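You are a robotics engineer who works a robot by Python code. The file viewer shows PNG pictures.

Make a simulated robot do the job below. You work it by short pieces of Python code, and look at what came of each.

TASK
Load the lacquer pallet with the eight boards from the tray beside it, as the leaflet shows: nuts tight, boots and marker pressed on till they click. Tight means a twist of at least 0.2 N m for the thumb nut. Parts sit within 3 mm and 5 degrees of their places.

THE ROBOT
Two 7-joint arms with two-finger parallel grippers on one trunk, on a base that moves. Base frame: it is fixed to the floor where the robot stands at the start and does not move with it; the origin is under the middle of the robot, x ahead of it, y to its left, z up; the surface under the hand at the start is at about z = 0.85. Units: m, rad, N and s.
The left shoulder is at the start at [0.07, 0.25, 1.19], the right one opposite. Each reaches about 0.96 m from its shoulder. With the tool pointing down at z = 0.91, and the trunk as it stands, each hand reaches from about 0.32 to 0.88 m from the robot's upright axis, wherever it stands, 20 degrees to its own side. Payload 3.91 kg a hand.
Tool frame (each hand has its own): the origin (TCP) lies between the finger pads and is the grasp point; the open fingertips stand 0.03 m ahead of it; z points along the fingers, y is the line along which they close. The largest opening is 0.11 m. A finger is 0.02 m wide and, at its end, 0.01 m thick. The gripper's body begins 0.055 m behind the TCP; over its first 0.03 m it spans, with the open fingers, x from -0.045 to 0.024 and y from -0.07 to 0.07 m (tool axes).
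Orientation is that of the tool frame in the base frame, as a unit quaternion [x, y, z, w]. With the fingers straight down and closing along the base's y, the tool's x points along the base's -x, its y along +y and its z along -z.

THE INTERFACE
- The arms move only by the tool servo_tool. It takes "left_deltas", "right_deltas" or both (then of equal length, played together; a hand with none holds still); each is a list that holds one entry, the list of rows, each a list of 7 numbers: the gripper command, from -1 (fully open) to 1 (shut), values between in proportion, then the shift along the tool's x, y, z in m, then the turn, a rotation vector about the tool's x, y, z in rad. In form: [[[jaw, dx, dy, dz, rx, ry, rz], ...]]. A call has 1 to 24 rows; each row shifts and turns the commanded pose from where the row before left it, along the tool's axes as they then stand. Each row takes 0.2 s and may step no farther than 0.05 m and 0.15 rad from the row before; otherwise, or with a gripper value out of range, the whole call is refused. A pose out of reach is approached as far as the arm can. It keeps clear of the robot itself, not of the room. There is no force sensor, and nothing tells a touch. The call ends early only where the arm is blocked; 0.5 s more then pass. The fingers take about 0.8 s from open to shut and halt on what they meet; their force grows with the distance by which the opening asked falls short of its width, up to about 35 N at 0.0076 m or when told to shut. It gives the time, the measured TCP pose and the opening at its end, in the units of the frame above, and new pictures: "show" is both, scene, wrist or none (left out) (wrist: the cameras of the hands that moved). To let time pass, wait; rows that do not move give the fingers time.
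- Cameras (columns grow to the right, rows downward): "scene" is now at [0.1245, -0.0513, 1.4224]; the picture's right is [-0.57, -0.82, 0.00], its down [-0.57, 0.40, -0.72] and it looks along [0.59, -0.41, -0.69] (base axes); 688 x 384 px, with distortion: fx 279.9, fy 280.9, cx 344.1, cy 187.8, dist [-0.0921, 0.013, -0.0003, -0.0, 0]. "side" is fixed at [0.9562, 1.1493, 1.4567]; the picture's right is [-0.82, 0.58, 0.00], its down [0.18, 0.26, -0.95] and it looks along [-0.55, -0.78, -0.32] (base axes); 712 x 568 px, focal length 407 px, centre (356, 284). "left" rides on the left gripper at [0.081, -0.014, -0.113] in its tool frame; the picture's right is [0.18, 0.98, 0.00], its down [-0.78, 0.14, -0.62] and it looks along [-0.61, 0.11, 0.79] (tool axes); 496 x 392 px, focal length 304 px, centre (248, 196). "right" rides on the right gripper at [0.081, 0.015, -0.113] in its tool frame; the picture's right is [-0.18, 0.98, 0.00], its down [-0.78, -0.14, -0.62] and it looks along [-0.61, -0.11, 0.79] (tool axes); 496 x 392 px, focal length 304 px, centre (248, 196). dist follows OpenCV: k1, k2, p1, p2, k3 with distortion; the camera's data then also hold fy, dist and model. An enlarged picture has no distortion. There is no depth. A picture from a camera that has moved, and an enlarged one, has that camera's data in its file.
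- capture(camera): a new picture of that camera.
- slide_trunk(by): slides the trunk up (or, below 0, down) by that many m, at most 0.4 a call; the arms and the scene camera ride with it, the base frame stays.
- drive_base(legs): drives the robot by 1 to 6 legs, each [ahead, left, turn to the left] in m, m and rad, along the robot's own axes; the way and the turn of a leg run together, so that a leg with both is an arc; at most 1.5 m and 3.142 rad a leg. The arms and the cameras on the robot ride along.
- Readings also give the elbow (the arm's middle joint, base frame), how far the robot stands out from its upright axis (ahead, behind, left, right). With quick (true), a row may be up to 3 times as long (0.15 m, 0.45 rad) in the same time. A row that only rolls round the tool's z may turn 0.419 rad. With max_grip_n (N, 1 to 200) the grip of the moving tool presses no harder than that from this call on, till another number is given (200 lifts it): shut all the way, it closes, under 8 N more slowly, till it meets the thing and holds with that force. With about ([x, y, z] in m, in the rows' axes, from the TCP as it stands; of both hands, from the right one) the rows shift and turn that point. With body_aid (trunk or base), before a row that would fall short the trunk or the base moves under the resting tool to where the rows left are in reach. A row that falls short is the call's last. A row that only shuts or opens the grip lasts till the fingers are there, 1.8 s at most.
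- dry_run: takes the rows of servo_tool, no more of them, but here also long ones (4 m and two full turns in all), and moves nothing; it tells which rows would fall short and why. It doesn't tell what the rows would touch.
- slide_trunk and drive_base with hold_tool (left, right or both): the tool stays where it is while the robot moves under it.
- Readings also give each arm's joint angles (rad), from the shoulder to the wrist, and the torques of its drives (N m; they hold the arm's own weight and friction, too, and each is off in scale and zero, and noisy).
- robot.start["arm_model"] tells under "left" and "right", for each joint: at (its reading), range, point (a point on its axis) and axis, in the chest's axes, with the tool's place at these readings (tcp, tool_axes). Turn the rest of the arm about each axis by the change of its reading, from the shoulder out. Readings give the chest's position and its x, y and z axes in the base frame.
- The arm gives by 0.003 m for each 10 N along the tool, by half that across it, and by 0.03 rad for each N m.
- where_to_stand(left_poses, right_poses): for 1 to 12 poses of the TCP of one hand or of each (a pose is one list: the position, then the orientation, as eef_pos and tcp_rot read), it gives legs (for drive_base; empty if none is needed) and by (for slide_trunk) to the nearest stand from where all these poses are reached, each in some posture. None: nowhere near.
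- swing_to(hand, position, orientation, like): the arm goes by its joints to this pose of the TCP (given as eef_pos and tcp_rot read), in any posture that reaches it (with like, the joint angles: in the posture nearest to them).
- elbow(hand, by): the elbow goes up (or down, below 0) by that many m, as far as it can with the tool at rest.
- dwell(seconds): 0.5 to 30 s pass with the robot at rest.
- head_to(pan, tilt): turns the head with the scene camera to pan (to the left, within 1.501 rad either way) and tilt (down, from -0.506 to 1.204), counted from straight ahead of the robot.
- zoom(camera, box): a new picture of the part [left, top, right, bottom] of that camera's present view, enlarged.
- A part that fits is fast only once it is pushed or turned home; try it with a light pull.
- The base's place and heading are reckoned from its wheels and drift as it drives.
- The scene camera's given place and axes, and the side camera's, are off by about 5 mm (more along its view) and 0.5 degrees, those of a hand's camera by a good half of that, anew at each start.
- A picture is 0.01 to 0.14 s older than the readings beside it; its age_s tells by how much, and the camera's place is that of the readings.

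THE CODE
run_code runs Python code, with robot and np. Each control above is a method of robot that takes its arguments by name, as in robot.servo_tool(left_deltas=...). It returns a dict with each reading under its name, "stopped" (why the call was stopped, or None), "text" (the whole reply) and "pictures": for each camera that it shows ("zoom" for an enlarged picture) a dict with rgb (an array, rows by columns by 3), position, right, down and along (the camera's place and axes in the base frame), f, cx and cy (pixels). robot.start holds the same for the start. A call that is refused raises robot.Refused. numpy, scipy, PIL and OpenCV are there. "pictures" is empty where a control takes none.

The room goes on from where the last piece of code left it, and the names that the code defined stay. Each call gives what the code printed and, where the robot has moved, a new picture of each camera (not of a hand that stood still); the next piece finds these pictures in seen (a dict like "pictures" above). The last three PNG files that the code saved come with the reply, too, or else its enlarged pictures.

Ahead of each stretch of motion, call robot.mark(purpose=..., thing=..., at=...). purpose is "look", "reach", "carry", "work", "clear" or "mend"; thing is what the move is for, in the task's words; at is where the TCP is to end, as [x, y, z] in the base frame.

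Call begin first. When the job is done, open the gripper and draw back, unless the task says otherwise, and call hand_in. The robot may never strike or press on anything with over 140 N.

Request:
begin()

```text
The code runs in /workdir/runs/start0.
time: 0.0
left_eef_pos: [0.5711, -0.0902, 1.1017]
left_tcp_rot: [0.0, 1.0, 0.002, -0.001]
left_grip_width: 0.1098
left_joint angles: [1.667, 0.08, -1.424, 1.417, -1.501, 1.737, -1.792]
left_joint torques: [25.08, 0.04, 9.46, -1.95, -0.02, -0.13, -0.28]
left_elbow: [0.4676, 0.2611, 1.2288]
right_eef_pos: [0.4357, -0.4724, 1.1513]
right_tcp_rot: [0.001, 1.0, 0.001, -0.001]
right_grip_width: 0.11
right_joint angles: [-0.023, 1.943, 0.197, 2.002, 1.976, -1.564, 0.469]
right_joint torques: [8.18, 16.64, 9.89, -3.19, 0.12, 0.11, -0.36]
right_elbow: [0.0931, -0.6237, 1.3367]
trunk travel left (down, up): [-0.625, 0.315]
robot x, y, heading: [-0.0005, -0.0001, -0.0]
stands out: [0.618, 0.29, 0.329, 0.707]
chest position: [0.004, -0.0027, 1.1886]
chest axes: [[1.0, 0.0, -0.0034], [0.0, 1.0, 0.002], [0.0034, -0.002, 1.0]]
head pan, tilt: [-0.607, 0.764]
at 0 s; pictures: scene, right, left, side
```

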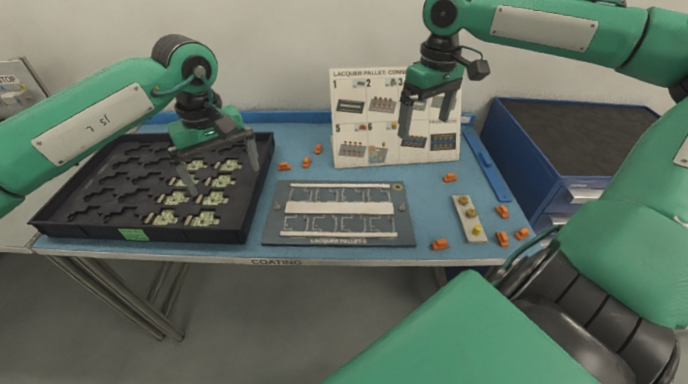

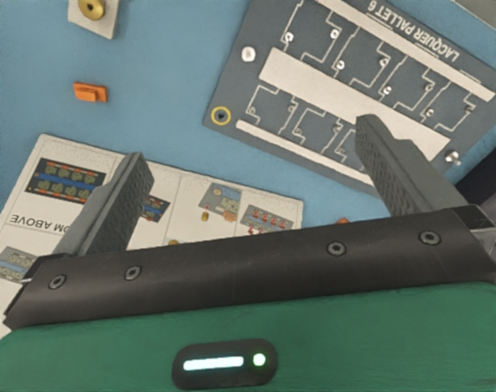

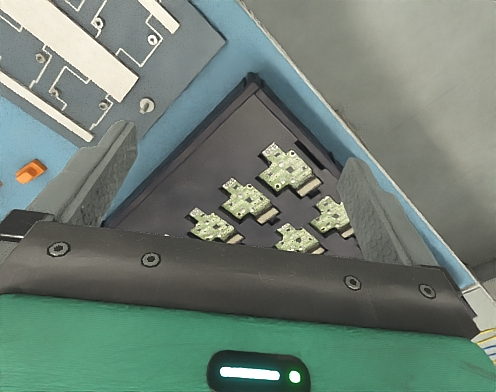

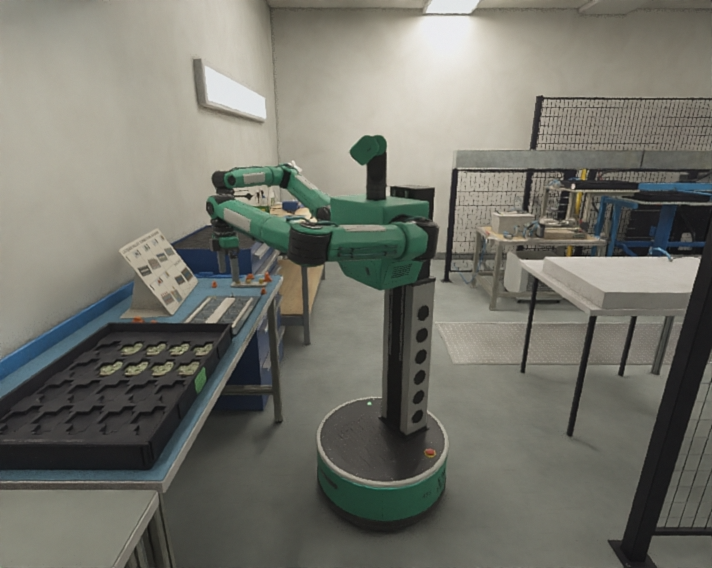

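```python
from PIL import Image
import cv2
def save(p,name): Image.fromarray(p['rgb']).save(name)
print(robot.start.keys())
z=robot.zoom(camera="scene",box=[320,55,475,175]); save(z['pictures']['zoom'],'a.png'); print(z['text'])
z=robot.zoom(camera="scene",box=[250,165,430,260]); save(z['pictures']['zoom'],'b.png')
z=robot.zoom(camera="scene",box=[410,120,550,265]); save(z['pictures']['zoom'],'c.png')
print({k:v for k,v in z['pictures']['zoom'].items() if k!='rgb'}, z['pictures']['zoom']['rgb'].shape)
print(robot.start['arm_model'])
```

```text
dict_keys(['stopped', 'text', 'time', 'left_eef_pos', 'left_tcp_rot', 'left_grip_width', 'left_joint angles', 'left_joint torques', 'left_elbow', 'right_eef_pos', 'right_tcp_rot', 'right_grip_width', 'right_joint angles', 'right_joint torques', 'right_elbow', 'trunk travel left (down, up)', 'robot x, y, heading', 'stands out', 'chest position', 'chest axes', 'head pan, tilt', 'pictures', 'arm_model'])
3.05 times; it has an f, cx and cy of its own
{'position': array([ 0.1245, -0.0513,  1.4224]), 'right': array([-5.704e-01, -8.214e-01,  3.000e-04]), 'down': array([-0.5709,  0.3962, -0.7191]), 'along': array([ 0.5905, -0.4104, -0.6949]), 'f': 698.0, 'cx': -11.2, 'cy': 178.3, 'age_s': 0.085} (382, 688, 3)
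{'left': {'at': [1.66731, 0.08046, -1.42401, 1.41738, -1.50046, 1.73625, -1.79176], 'range': [[-1.15192, 2.96706], [-0.40143, 2.56563], [-2.56563, 2.56563], [0.03491, 2.51327], [-2.86234, 2.86234], [-2.00713, 2.00713], [-3.00197, 3.00197]], 'point': [[0.0659, 0.1768, 0.0002], [0.0659, 0.2524, 0.0001], [0.185, 0.262, 0.012], [0.4639, 0.2649, 0.0429], [0.5088, 0.1556, 0.0643], [0.563, -0.0864, 0.1068], [0.5633, -0.0866, 0.0518]], 'axis': [[0.0, -1.0, 0.002], [-0.0998, 0.002, 0.995], [-0.9918, -0.0805, -0.0993], [0.1104, -0.1478, -0.9828], [-0.2152, 0.9619, -0.1688], [0.9757, 0.2192, 0.0051], [-0.0059, 0.0029, 1.0]], 'slides': [False, False, False, False, False, False, False], 'tcp': [0.5641, -0.087, -0.0832], 'tool_axes': [[-1.0, 0.0, -0.0059], [0.0, 1.0, -0.0029], [0.0059, -0.0029, -1.0]]}, 'right': {'at': [-0.02251, 1.94168, 0.19775, 2.00102, 1.97659, -1.56416, 0.47002], 'range': [[-1.15192, 2.96706], [-0.40143, 2.56563], [-2.56563, 2.56563], [0.03491, 2.51327], [-2.86234, 2.86234], [-2.00713, 2.00713], [-3.00197, 3.00197]], 'point': [[0.0659, -0.172, 0.0009], [0.0659, -0.2476, 0.0011], [0.0668, -0.3594, 0.0448], [0.0884, -0.6187, 0.15], [0.2022, -0.5813, 0.1577], [0.4265, -0.4672, 0.157], [0.4268, -0.4674, 0.102]], 'axis': [[0.0, -1.0, 0.002], [-0.9998, 0.0, 0.0192], [0.0069, -0.9313, 0.3642], [-0.179, 0.3572, 0.9167], [0.8913, 0.4535, -0.0027], [0.4535, -0.8912, 0.0053], [0.0059, -0.0029, -1.0]], 'slides': [False, False, False, False, False, False, False], 'tcp': [0.4276, -0.4678, -0.033], 'tool_axes': [[-1.0, -0.0007, -0.0059], [-0.0007, 1.0, -0.0029], [0.0059, -0.0029, -1.0]]}}
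at 0 s; pictures: a.png, b.png, c.png
```

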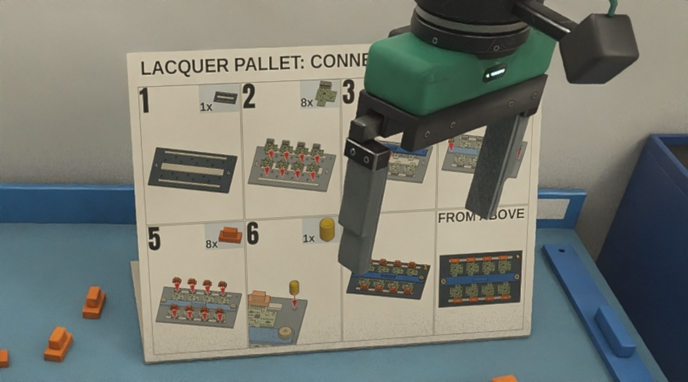

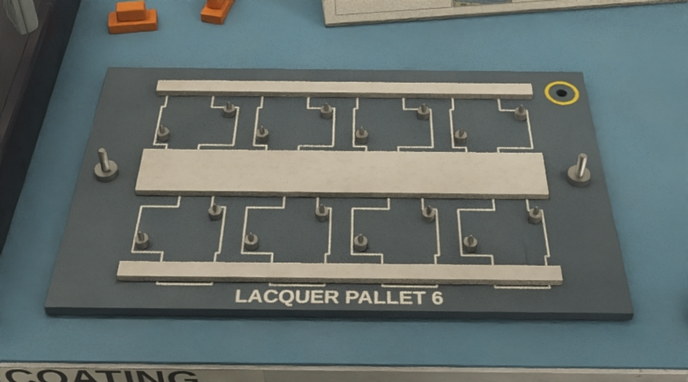

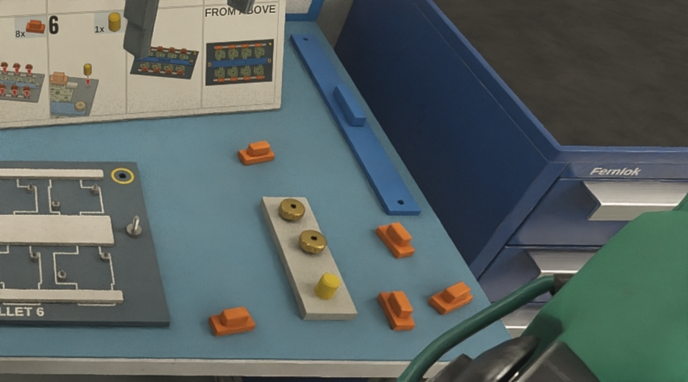

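```python
def zm(cam,box,name,scale=1):
    z=robot.zoom(camera=cam,box=box); p=z['pictures']['zoom']
    im=Image.fromarray(p['rgb'])
    if scale!=1: im=im.resize((int(im.width*scale),int(im.height*scale)),Image.BICUBIC)
    im.save(name); return p
zm("scene",[328,72,405,125],'a.png',1.6)
zm("scene",[328,118,405,170],'b.png',1.6)
zm("scene",[395,110,472,165],'c.png',1.6)
```

```text
at 0 s; pictures: a.png, b.png, c.png
```

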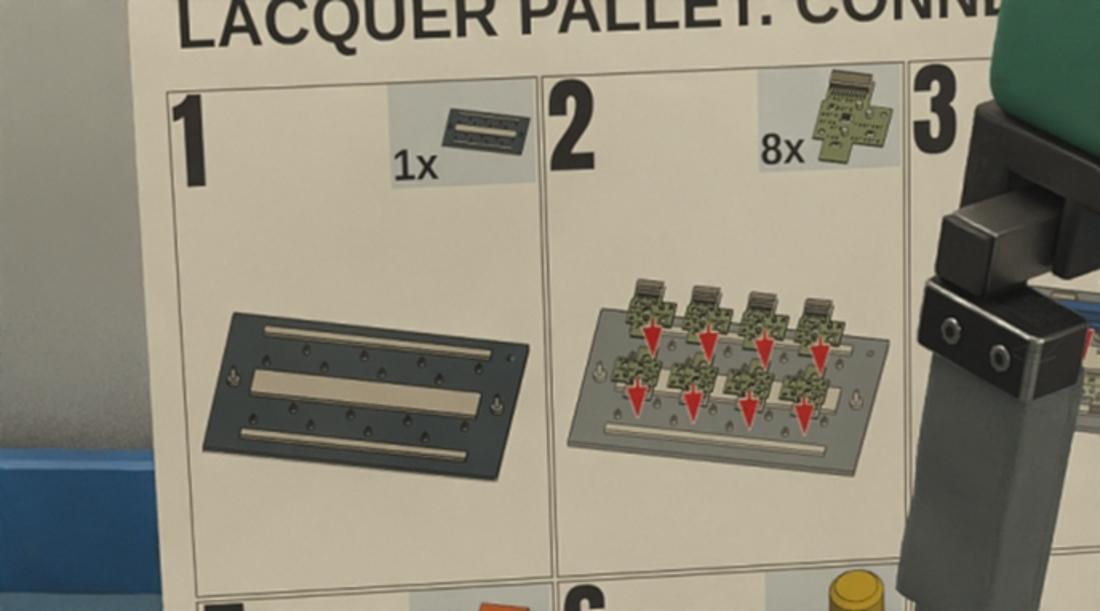

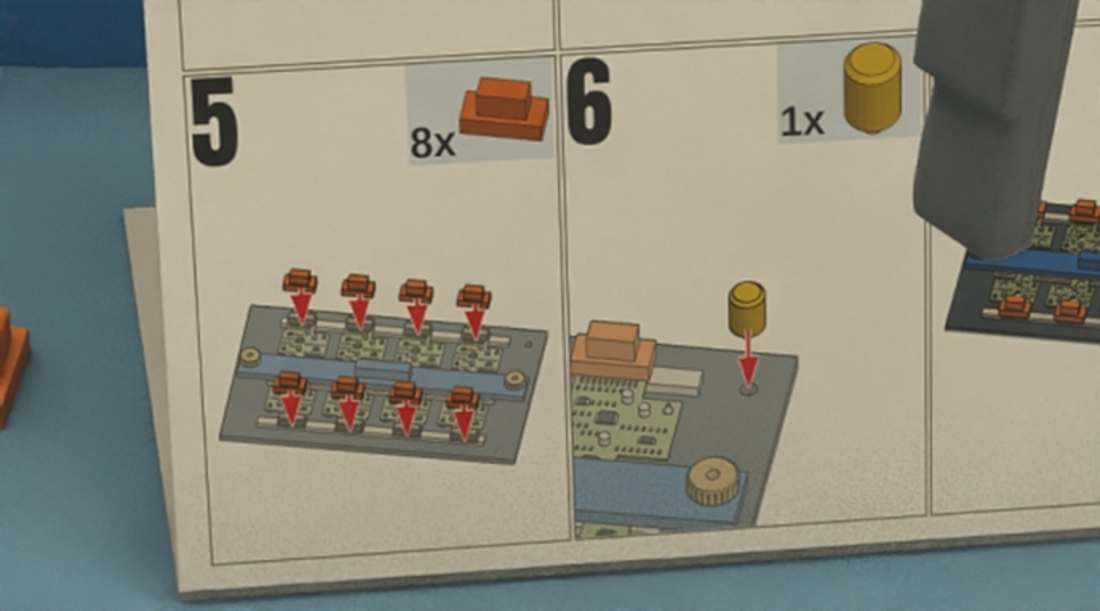

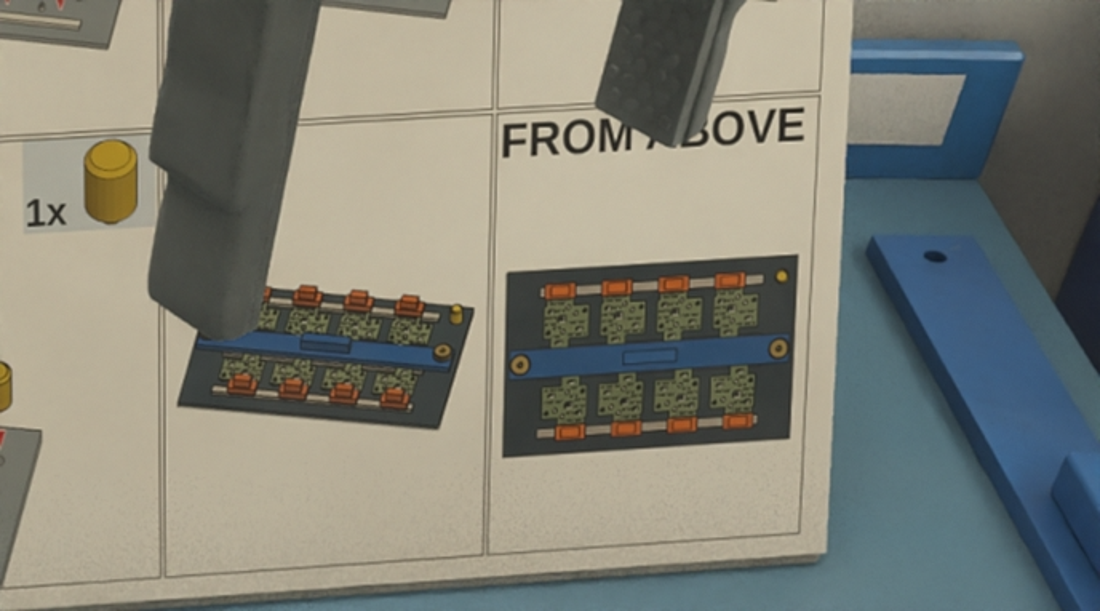

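```python
zm("right",[0,130,160,260],'a.png',2)
zm("right",[160,150,320,270],'b.png',2)
zm("side",[110,220,230,330],'c.png',1.6)
```

```text
at 0 s; pictures: a.png, b.png, c.png
```

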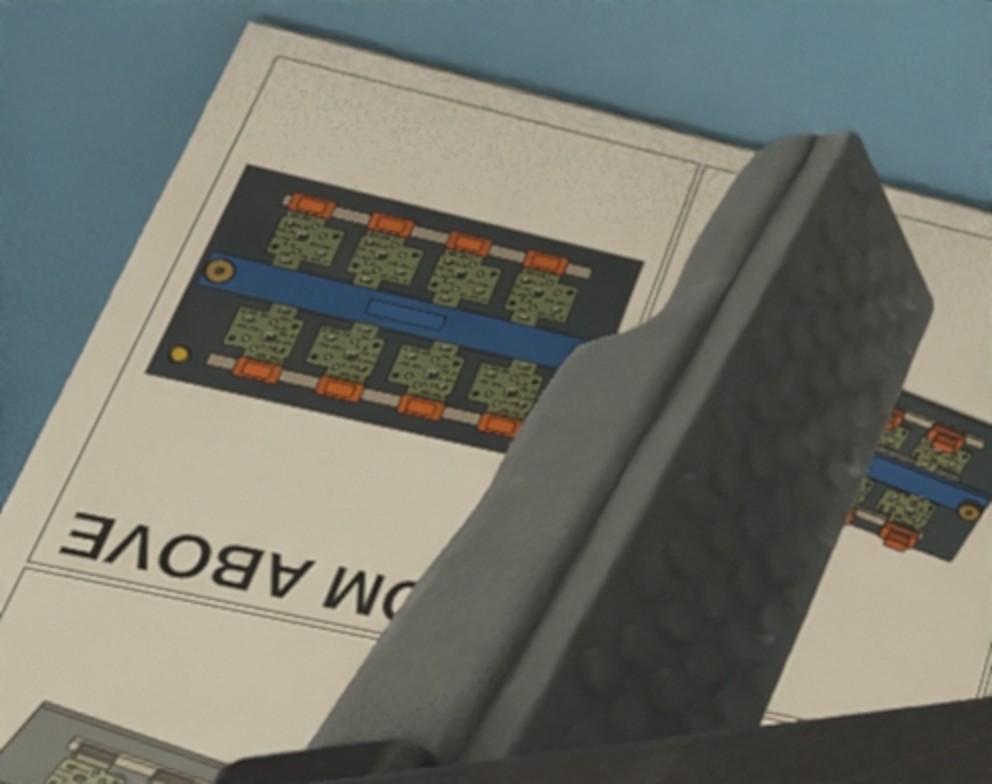

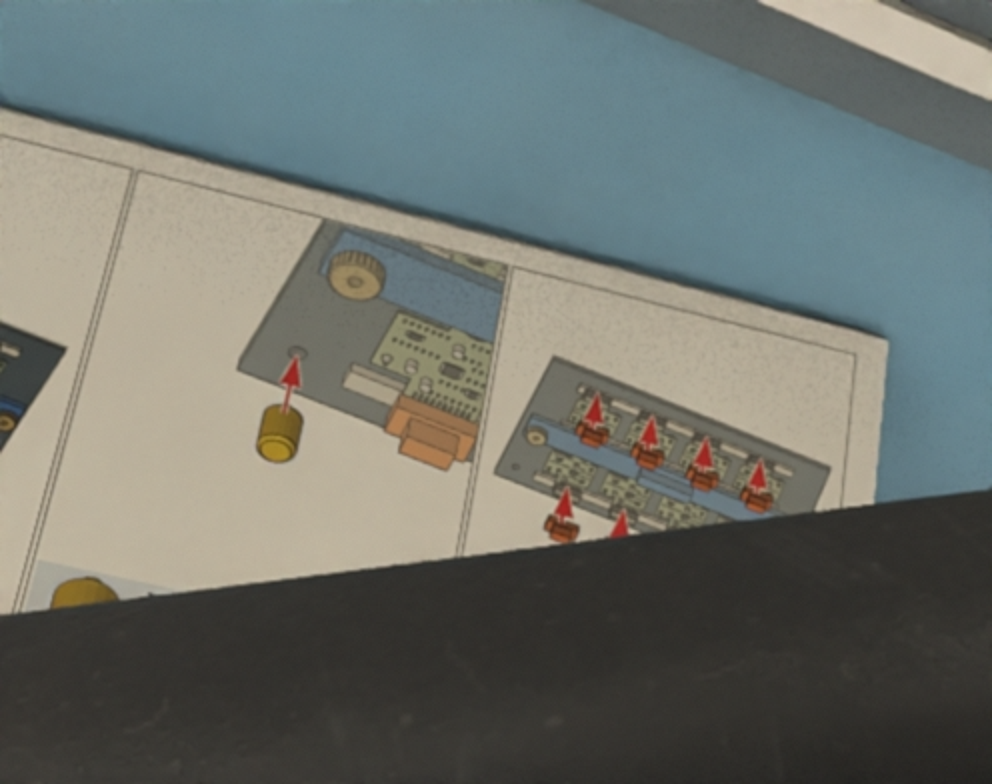

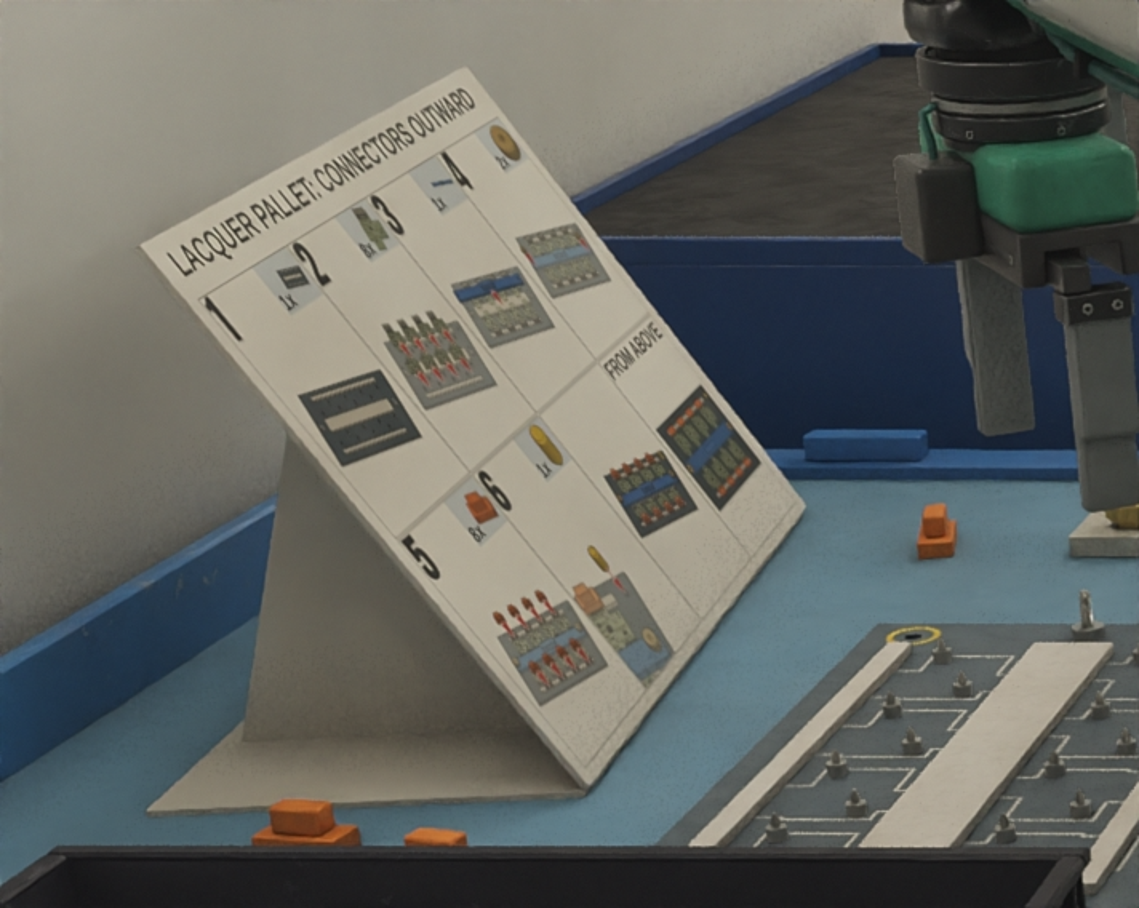

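```python
zm("left",[180,130,360,270],'a.png',2.2)
zm("scene",[135,150,250,235],'b.png',1.8)
zm("side",[80,325,230,400],'c.png',1.6)
```

```text
at 0 s; pictures: a.png, b.png, c.png
```

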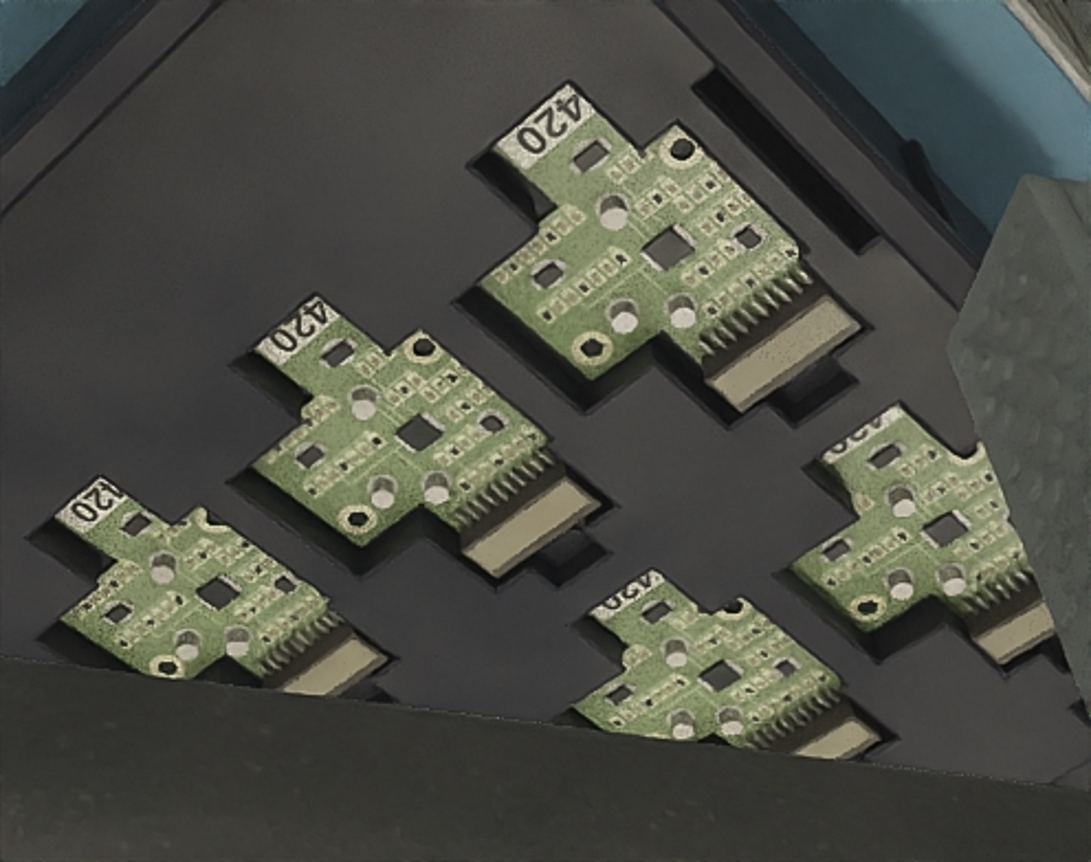

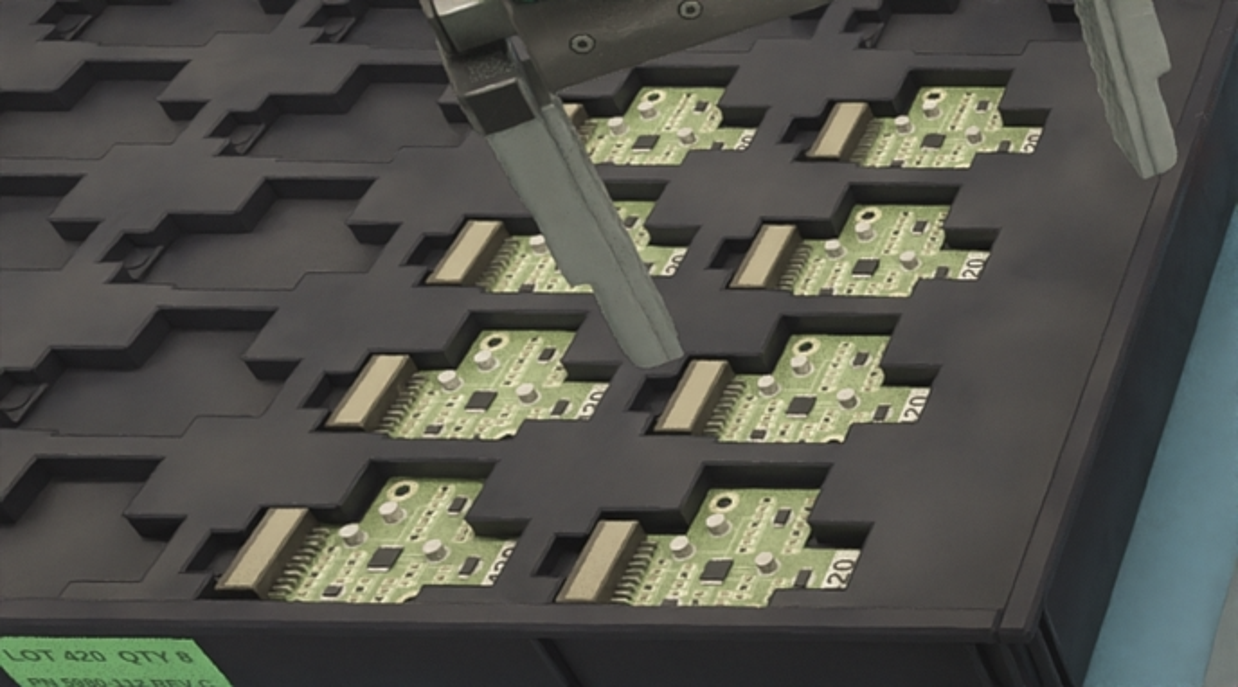

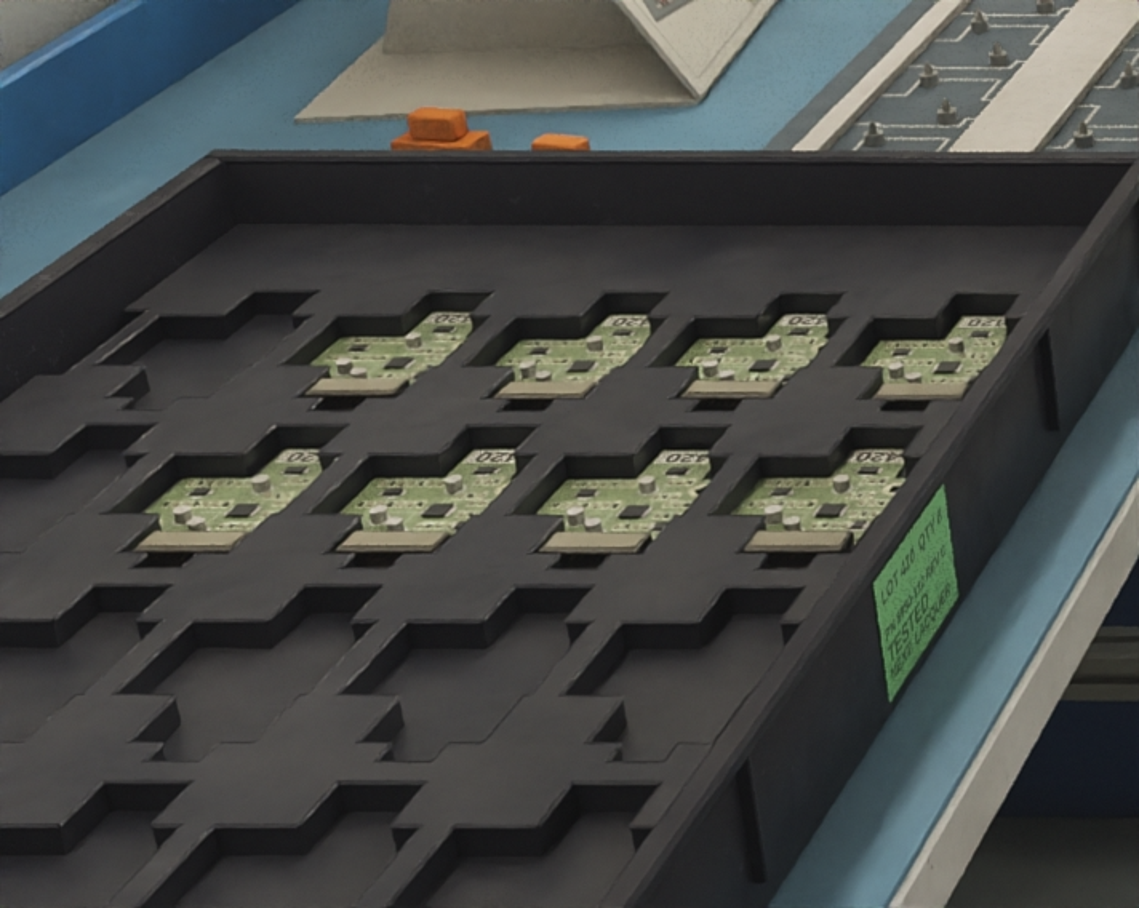

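```python
from scipy.spatial.transform import Rotation as Rot
import pickle, time
np.set_printoptions(precision=4,suppress=True,linewidth=160)
def camR(p):
    R=np.array([p['right'],p['down'],p['along']]).T
    u,s,vt=np.linalg.svd(R); return u@vt
def proj(p,X):
    X=np.asarray(X,float); c=(X-p['position'])@camR(p)
    return np.stack([p['f']*c[...,0]/c[...,2]+p['cx'],p['f']*c[...,1]/c[...,2]+p['cy']],-1)
def ray(p,uv):
    d=camR(p)@np.array([(uv[0]-p['cx'])/p['f'],(uv[1]-p['cy'])/p['f'],1]); return d/np.linalg.norm(d)
def hit(p,uv,z):
    d=ray(p,uv); return p['position']+d*(z-p['position'][2])/d[2]
def tri(obs):
    A=np.zeros((3,3));b=np.zeros(3)
    for p,uv in obs:
        d=ray(p,uv);M=np.eye(3)-np.outer(d,d);A+=M;b+=M@p['position']
    X=np.linalg.solve(A,b)
    return X,[float(np.linalg.norm(np.cross(X-p['position'],ray(p,uv)))) for p,uv in obs]
def Z(cam,box): return robot.zoom(camera=cam,box=[int(b) for b in box])['pictures']['zoom']
def tiles(cam,box,w,h):
    out=[]
    nx=max(1,int(np.ceil((box[2]-box[0]-w)/(w*0.85)))+1); ny=max(1,int(np.ceil((box[3]-box[1]-h)/(h*0.85)))+1)
    for y in np.linspace(box[1],box[3]-h,ny):
        for x in np.linspace(box[0],box[2]-w,nx):
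            out.append(Z(cam,[x,y,x+w,y+h]))
    return out
def ortho(ps,z,c,ang,size,res):
    # picture: right = (cos ang, sin ang), up = +90deg of it
    W=int(size[0]/res);H=int(size[1]/res)
    ex=np.array([np.cos(ang),np.sin(ang),0]);ey=np.array([-np.sin(ang),np.cos(ang),0])
    uu,vv=np.meshgrid(np.arange(W),np.arange(H))
    X=np.array([c[0],c[1],z])+((uu-W/2)*res)[...,None]*ex-((vv-H/2)*res)[...,None]*ey
    out=np.zeros((H,W,3),np.uint8);best=np.zeros((H,W))
    for p in ps:
        uv=proj(p,X).astype(np.float32);h,w=p['rgb'].shape[:2]
        m=np.minimum(np.minimum(uv[...,0],w-1-uv[...,0]),np.minimum(uv[...,1],h-1-uv[...,1]))
        im=cv2.remap(p['rgb'],uv[...,0],uv[...,1],cv2.INTER_CUBIC)
        k=m>best;out[k]=im[k];best[k]=m[k]
    def back(u,v): return np.array([c[0],c[1],z])+(u-W/2)*res*ex-(v-H/2)*res*ey
    return out,back
S0=tiles("scene",[20,100,560,280],114,64)
R0=tiles("right",[0,0,496,230],100,79)
L0=tiles("left",[0,0,400,270],100,79)
D0=tiles("side",[60,260,300,420],118,94)
print(len(S0),len(R0),len(L0),len(D0),S0[0]['f'],R0[0]['f'],D0[0]['f'])
im,b=ortho(S0,0.85,[0.55,-0.3],np.radians(-125),[1.2,0.7],0.0008); Image.fromarray(im).save('a.png')
im,b=ortho(R0,0.85,[0.55,-0.3],np.radians(-125),[1.2,0.7],0.0008); Image.fromarray(im).save('b.png')
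im,b=ortho(L0,0.85,[0.55,-0.3],np.radians(-125),[1.2,0.7],0.0008); Image.fromarray(im).save('c.png')
```

```text
24 24 20 6 1288.4 1507.2 2457.8
at 0 s; pictures: a.png, b.png, c.png
```

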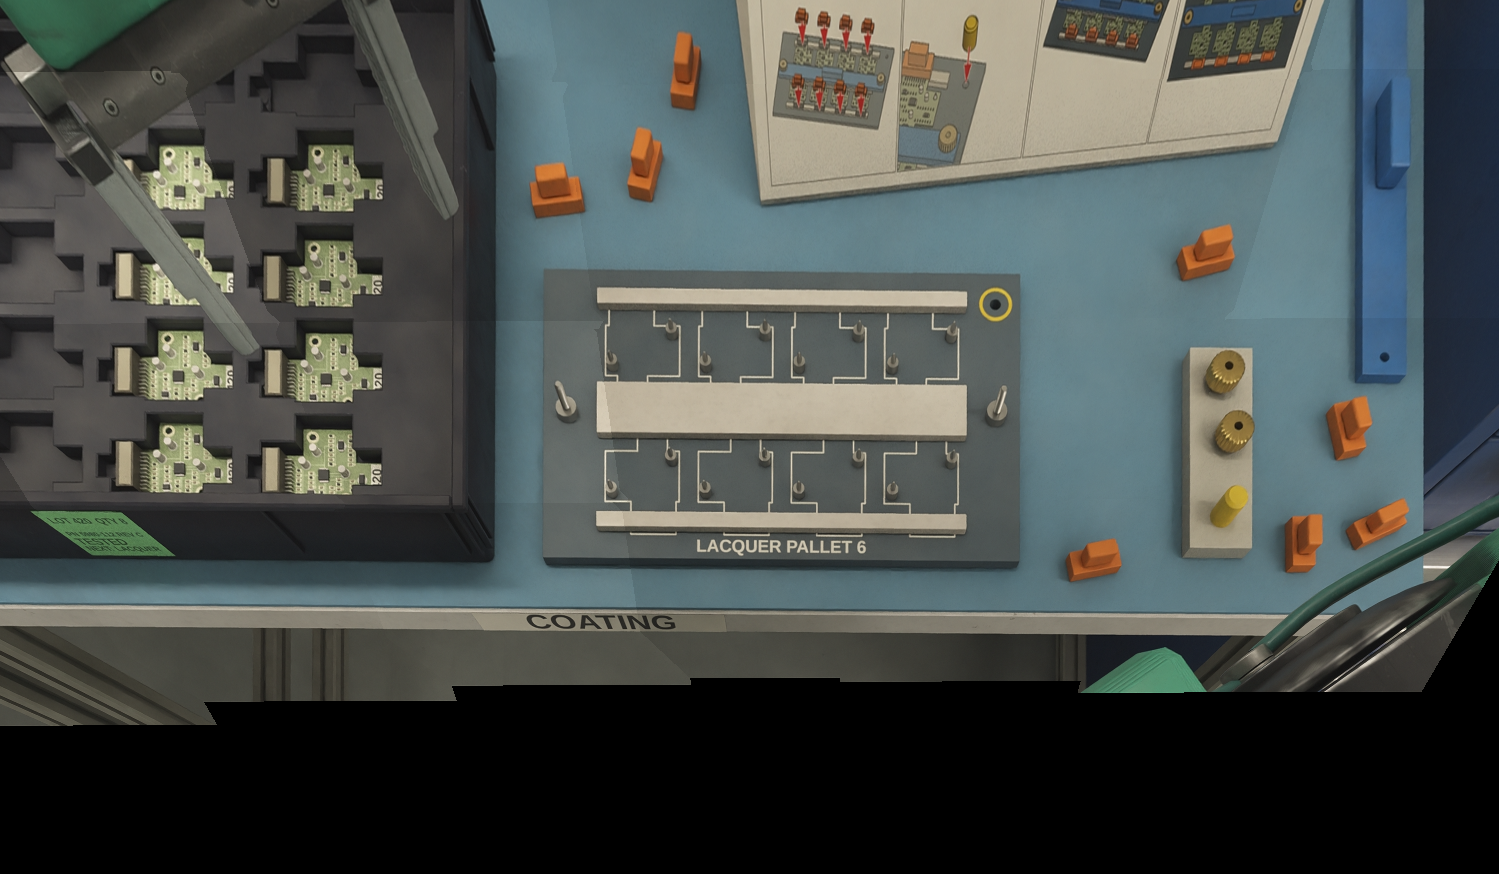

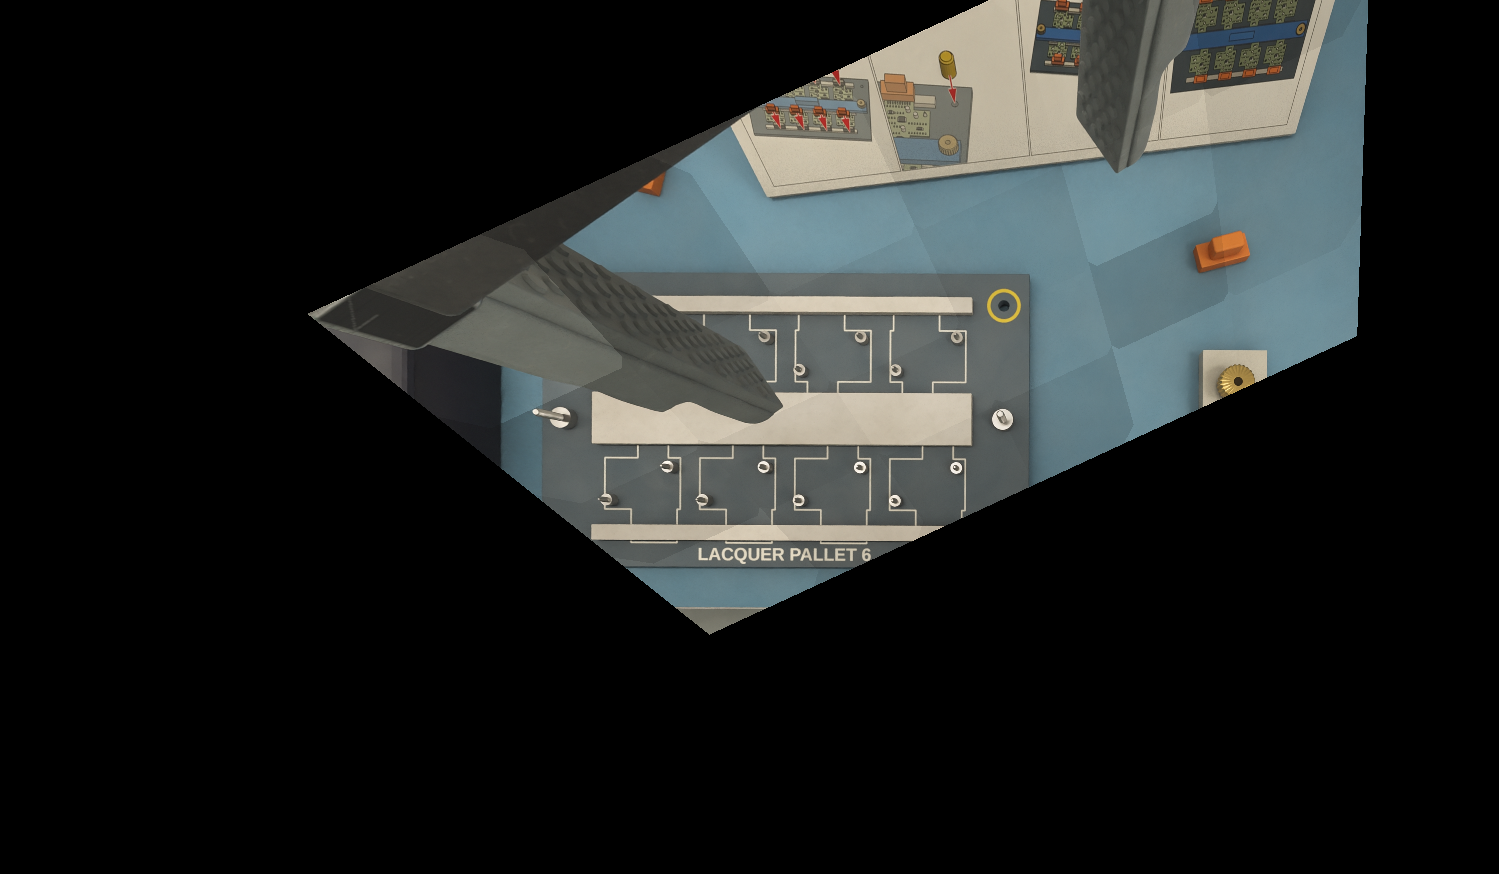

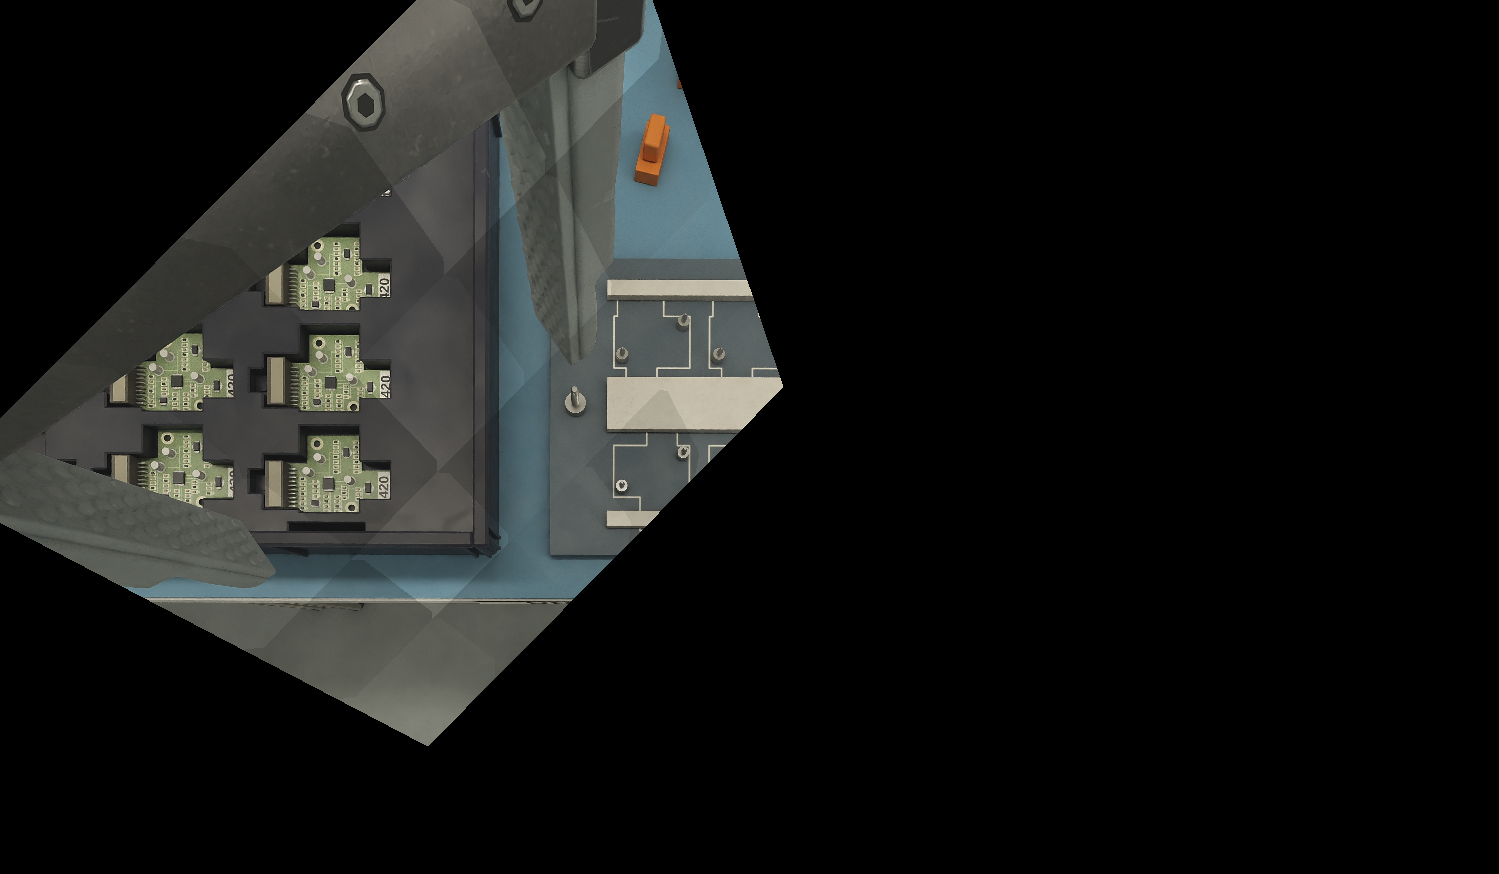

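```python
from scipy.optimize import least_squares
AM=robot.start['arm_model']
def fk(hand,q):
    m=AM[hand];R=np.eye(3);t=np.zeros(3);pts=[];axs=[]
    for i in range(7):
        a=np.array(m['axis'][i]);a=a/np.linalg.norm(a);p=np.array(m['point'][i])
        pts.append(R@p+t);axs.append(R@a)
        Ri=Rot.from_rotvec(a*(q[i]-m['at'][i])).as_matrix()
        t=R@(p-Ri@p)+t;R=R@Ri
    return R@np.array(m['tcp'])+t,R@np.array(m['tool_axes']).T,np.array(pts),np.array(axs)
def Rdown(yaw): return Rot.from_euler('z',yaw).as_matrix()@np.diag([-1.,1,-1])
def ik(hand,p,R,q0,w=0.003):
    rg=np.array(AM[hand]['range'])
    def f(q):
        P,Rq,pts,_=fk(hand,q)
        return np.r_[P-p,0.3*Rot.from_matrix(Rq@R.T).as_rotvec(),w*(q-q0)[:6],0.02*(pts[3][2]-0.06)]
    r=least_squares(f,np.clip(q0,rg[:,0]+1e-3,rg[:,1]-1e-3),bounds=(rg[:,0],rg[:,1]))
    return r.x,np.linalg.norm(r.fun[:6])
def test(hand,u,v,z,yaw,st=(-0.07,0.12)):
    p=np.array([v-st[1],-(u-st[0]),z-1.1886])
    q0=np.array(AM[hand]['at']).copy()
    q0[6]=np.radians(yaw-130) if hand=='left' else np.radians(24-yaw)
    q,e=ik(hand,p,Rdown(np.radians(yaw)),q0); print(hand,(u,v,z,yaw),q.round(2),round(e,4))
for a in [(-0.57,0.82,0.92,180),(-0.45,0.59,0.92,180),(-0.45,0.59,0.92,0),(-0.16,0.73,0.91,90),(0.08,0.73,0.91,90),(-0.16,0.55,0.91,270),(0.08,0.55,0.91,270),(-0.12,0.92,0.90,90)]: test('left',*a)
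for a in [(0.44,0.86,0.89,0),(-0.04,0.635,0.91,90),(0.31,0.65,0.90,0),(-0.215,0.635,0.92,0),(0.21,0.52,0.89,90),(0.43,0.54,0.89,90),(0.08,0.55,0.91,90),(-0.16,0.55,0.91,90)]: test('right',*a)
```

```text
left (-0.57, 0.82, 0.92, 180) [ 1.55  0.87 -1.77  1.06 -1.48  1.38  0.18] 0.0
left (-0.45, 0.59, 0.92, 180) [ 1.57  1.27 -1.79  2.06 -1.68  1.38  0.81] 0.0001
left (-0.45, 0.59, 0.92, 0) [ 1.57  1.27 -1.79  2.06 -1.68  1.38 -2.34] 0.0001
left (-0.16, 0.73, 0.91, 90) [ 1.6   0.44 -1.84  1.56 -1.54  1.31 -0.45] 0.0
left (0.08, 0.73, 0.91, 90) [ 1.56 -0.14 -1.82  1.07 -1.46  1.35 -0.37] 0.0
left (-0.16, 0.55, 0.91, 270) [ 0.97  0.53 -1.18  2.13 -1.98  1.88  3.  ] 0.0005
left (0.08, 0.55, 0.91, 270) [ 0.89 -0.12 -1.15  1.65 -2.28  2.01  3.  ] 0.0092
left (-0.12, 0.92, 0.9, 90) [ 1.44 -0.12 -1.65  0.3  -1.55  1.44 -1.15] 0.0004
right (0.44, 0.86, 0.89, 0) [-1.15  2.57  0.22  1.1   2.59 -0.86 -0.1 ] 0.0515
right (-0.04, 0.635, 0.91, 90) [-1.15  2.57  0.93  2.06  1.71 -0.9  -0.23] 0.1082
right (0.31, 0.65, 0.9, 0) [-1.03  2.21  0.55  1.86  1.75 -0.95  0.71] 0.0
right (-0.215, 0.635, 0.92, 0) [-1.15  2.57  1.07  2.12  1.73 -0.83  1.43] 0.2422
right (0.21, 0.52, 0.89, 90) [-1.06  2.22  0.58  2.3   1.42 -0.95 -0.3 ] 0.0001
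right (0.43, 0.54, 0.89, 90) [ 0.04  1.49 -0.29  2.01  1.39 -1.38 -1.1 ] 0.0002
right (0.08, 0.55, 0.91, 90) [-1.15  2.57  0.81  2.2   1.57 -0.94 -0.08] 0.005
right (-0.16, 0.55, 0.91, 90) [-1.15  2.57  1.04  2.24  1.66 -0.85 -0.01] 0.1902
at 0 s; pictures: none, as the robot has not moved
```

```python
robot.mark(purpose="reach",thing="boards in the tray (stand square to the bench)",at=[0.55,-0.42,1.10])
r=robot.drive_base(legs=[[0.137,0.03,-0.618]]); print(r['text'])
r=robot.head_to(pan=0.03,tilt=0.9); print(r['text'])
```

```text
time: 2.5
left_eef_pos: [0.5465, -0.4225, 1.1014]
left_tcp_rot: [0.307, 0.952, 0.001, -0.001]
left_grip_width: 0.1098
left_joint angles: [1.667, 0.08, -1.424, 1.415, -1.499, 1.737, -1.792]
left_joint torques: [25.26, -0.36, 9.61, -1.74, -0.03, -0.09, -0.22]
left_elbow: [0.6683, -0.0767, 1.2331]
right_eef_pos: [0.2129, -0.653, 1.1516]
right_tcp_rot: [0.307, 0.952, 0.001, -0.001]
right_grip_width: 0.11
right_joint angles: [-0.023, 1.941, 0.197, 2.0, 1.977, -1.564, 0.469]
right_joint torques: [8.38, 17.03, 10.21, -3.41, 0.22, 0.0, -0.5]
right_elbow: [-0.1548, -0.5731, 1.3356]
trunk travel left (down, up): [-0.625, 0.315]
robot x, y, heading: [0.1367, -0.0153, -0.626]
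stands out: [0.619, 0.29, 0.328, 0.707]
chest position: [0.1378, -0.019, 1.1905]
chest axes: [[0.8112, -0.5847, -0.0037], [0.5847, 0.8112, 0.0021], [0.0018, -0.0039, 1.0]]
head pan, tilt: [-0.607, 0.764]
time: 3.9
left_eef_pos: [0.5469, -0.423, 1.1029]
left_tcp_rot: [0.307, 0.952, 0.001, -0.001]
left_grip_width: 0.1098
left_joint angles: [1.667, 0.08, -1.424, 1.417, -1.499, 1.738, -1.792]
left_joint torques: [25.12, -0.5, 9.45, -1.9, -0.06, -0.12, -0.25]
left_elbow: [0.6657, -0.0756, 1.2346]
right_eef_pos: [0.2128, -0.6526, 1.152]
right_tcp_rot: [0.307, 0.952, 0.001, -0.001]
right_grip_width: 0.11
right_joint angles: [-0.023, 1.941, 0.197, 2.0, 1.977, -1.566, 0.469]
right_joint torques: [8.03, 16.53, 9.84, -3.28, 0.14, 0.16, -0.39]
right_elbow: [-0.1548, -0.5731, 1.3356]
trunk travel left (down, up): [-0.625, 0.315]
robot x, y, heading: [0.1367, -0.0153, -0.626]
stands out: [0.618, 0.29, 0.329, 0.707]
chest position: [0.1376, -0.0187, 1.1906]
chest axes: [[0.8114, -0.5845, -0.0034], [0.5845, 0.8114, 0.002], [0.0016, -0.0036, 1.0]]
head pan, tilt: [0.028, 0.899]
at 4 s; pictures: scene, right, left, side
```

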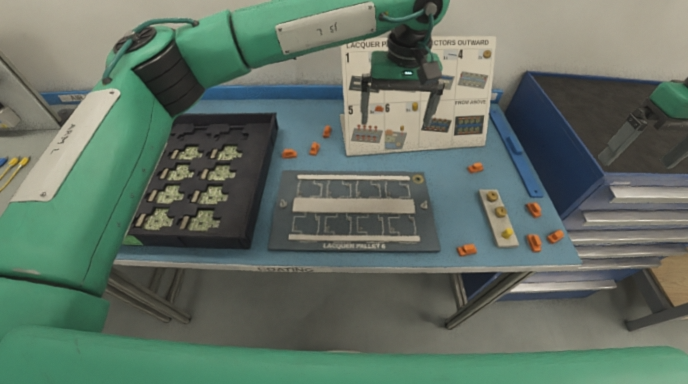

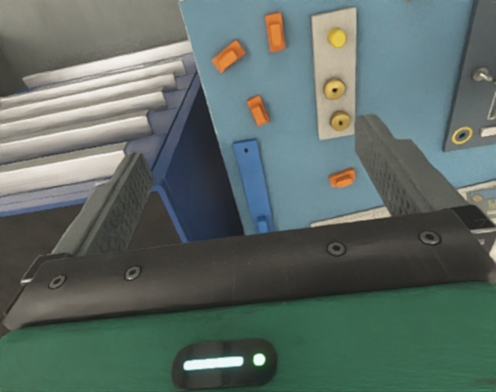

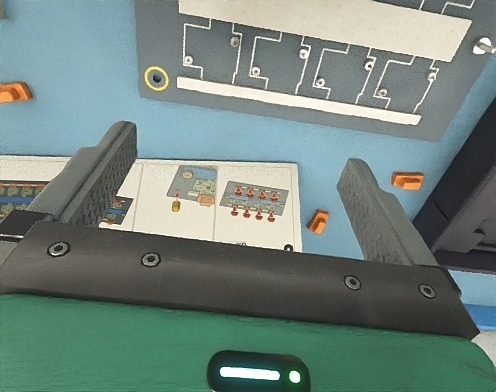

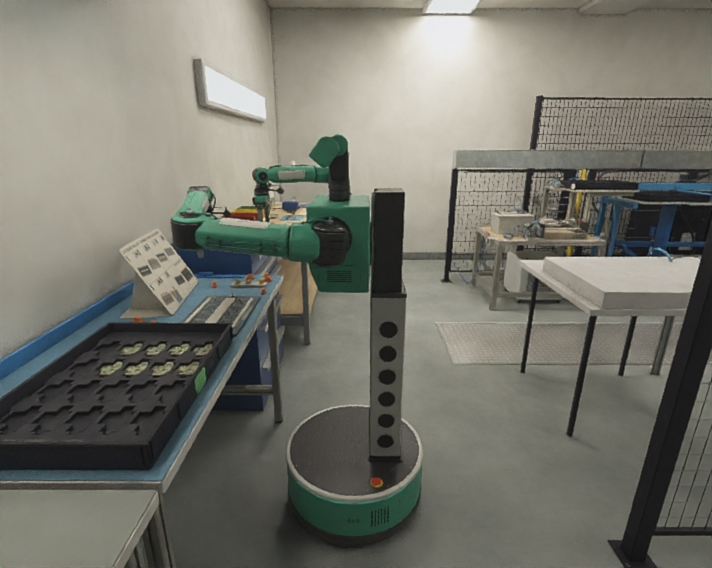

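```python
r1=r
S1=tiles("scene",[120,95,590,275],100,56)
R1=tiles("right",[170,0,496,240],82,65)
L1=tiles("left",[0,0,496,250],82,65)
print(len(S1),len(R1),len(L1),S1[0]['f'],R1[0]['f'])
TH=np.radians(-125.6)
EU=np.array([np.cos(TH),np.sin(TH),0]);EV=np.array([-np.sin(TH),np.cos(TH),0]);EZ=np.array([0,0,1.])
MW=np.array([EU,EV,EZ]).T
def B(w): return np.asarray(w,float)@MW.T
def Wc(x): return np.asarray(x,float)@MW
def view(ps,z,u0,u1,v0,v1,res,name=None,grid=0.02):
    im,b=ortho(ps,z,B([(u0+u1)/2,(v0+v1)/2,0]),TH,[u1-u0+1e-9,v1-v0+1e-9],res)
    raw=im.copy()
    if name:
        if grid:
            for u in np.arange(np.ceil(u0/grid)*grid,u1,grid):
                x=int(round((u-u0)/res)); cv2.line(im,(x,0),(x,8),(255,255,0),1); cv2.putText(im,"%d"%round(u*1000),(x-12,20),0,0.38,(255,255,0),1)
            for v in np.arange(np.ceil(v0/grid)*grid,v1,grid):
                y=int(round((v1-v)/res)); cv2.line(im,(0,y),(8,y),(255,255,0),1); cv2.putText(im,"%d"%round(v*1000),(10,y+4),0,0.38,(255,255,0),1)
        Image.fromarray(im).save(name)
    return raw
view(S1,0.85,-0.62,0.50,0.46,1.06,0.0007,'a.png',0.05)
zm("scene",[415,35,500,100],'b.png',1.6)
view(L1,0.86,-0.28,0.25,0.6,0.96,0.0004,'c.png')
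```

```text
24 25 35 1684.2 1832.5
at 4 s; pictures: a.png, b.png, c.png
```

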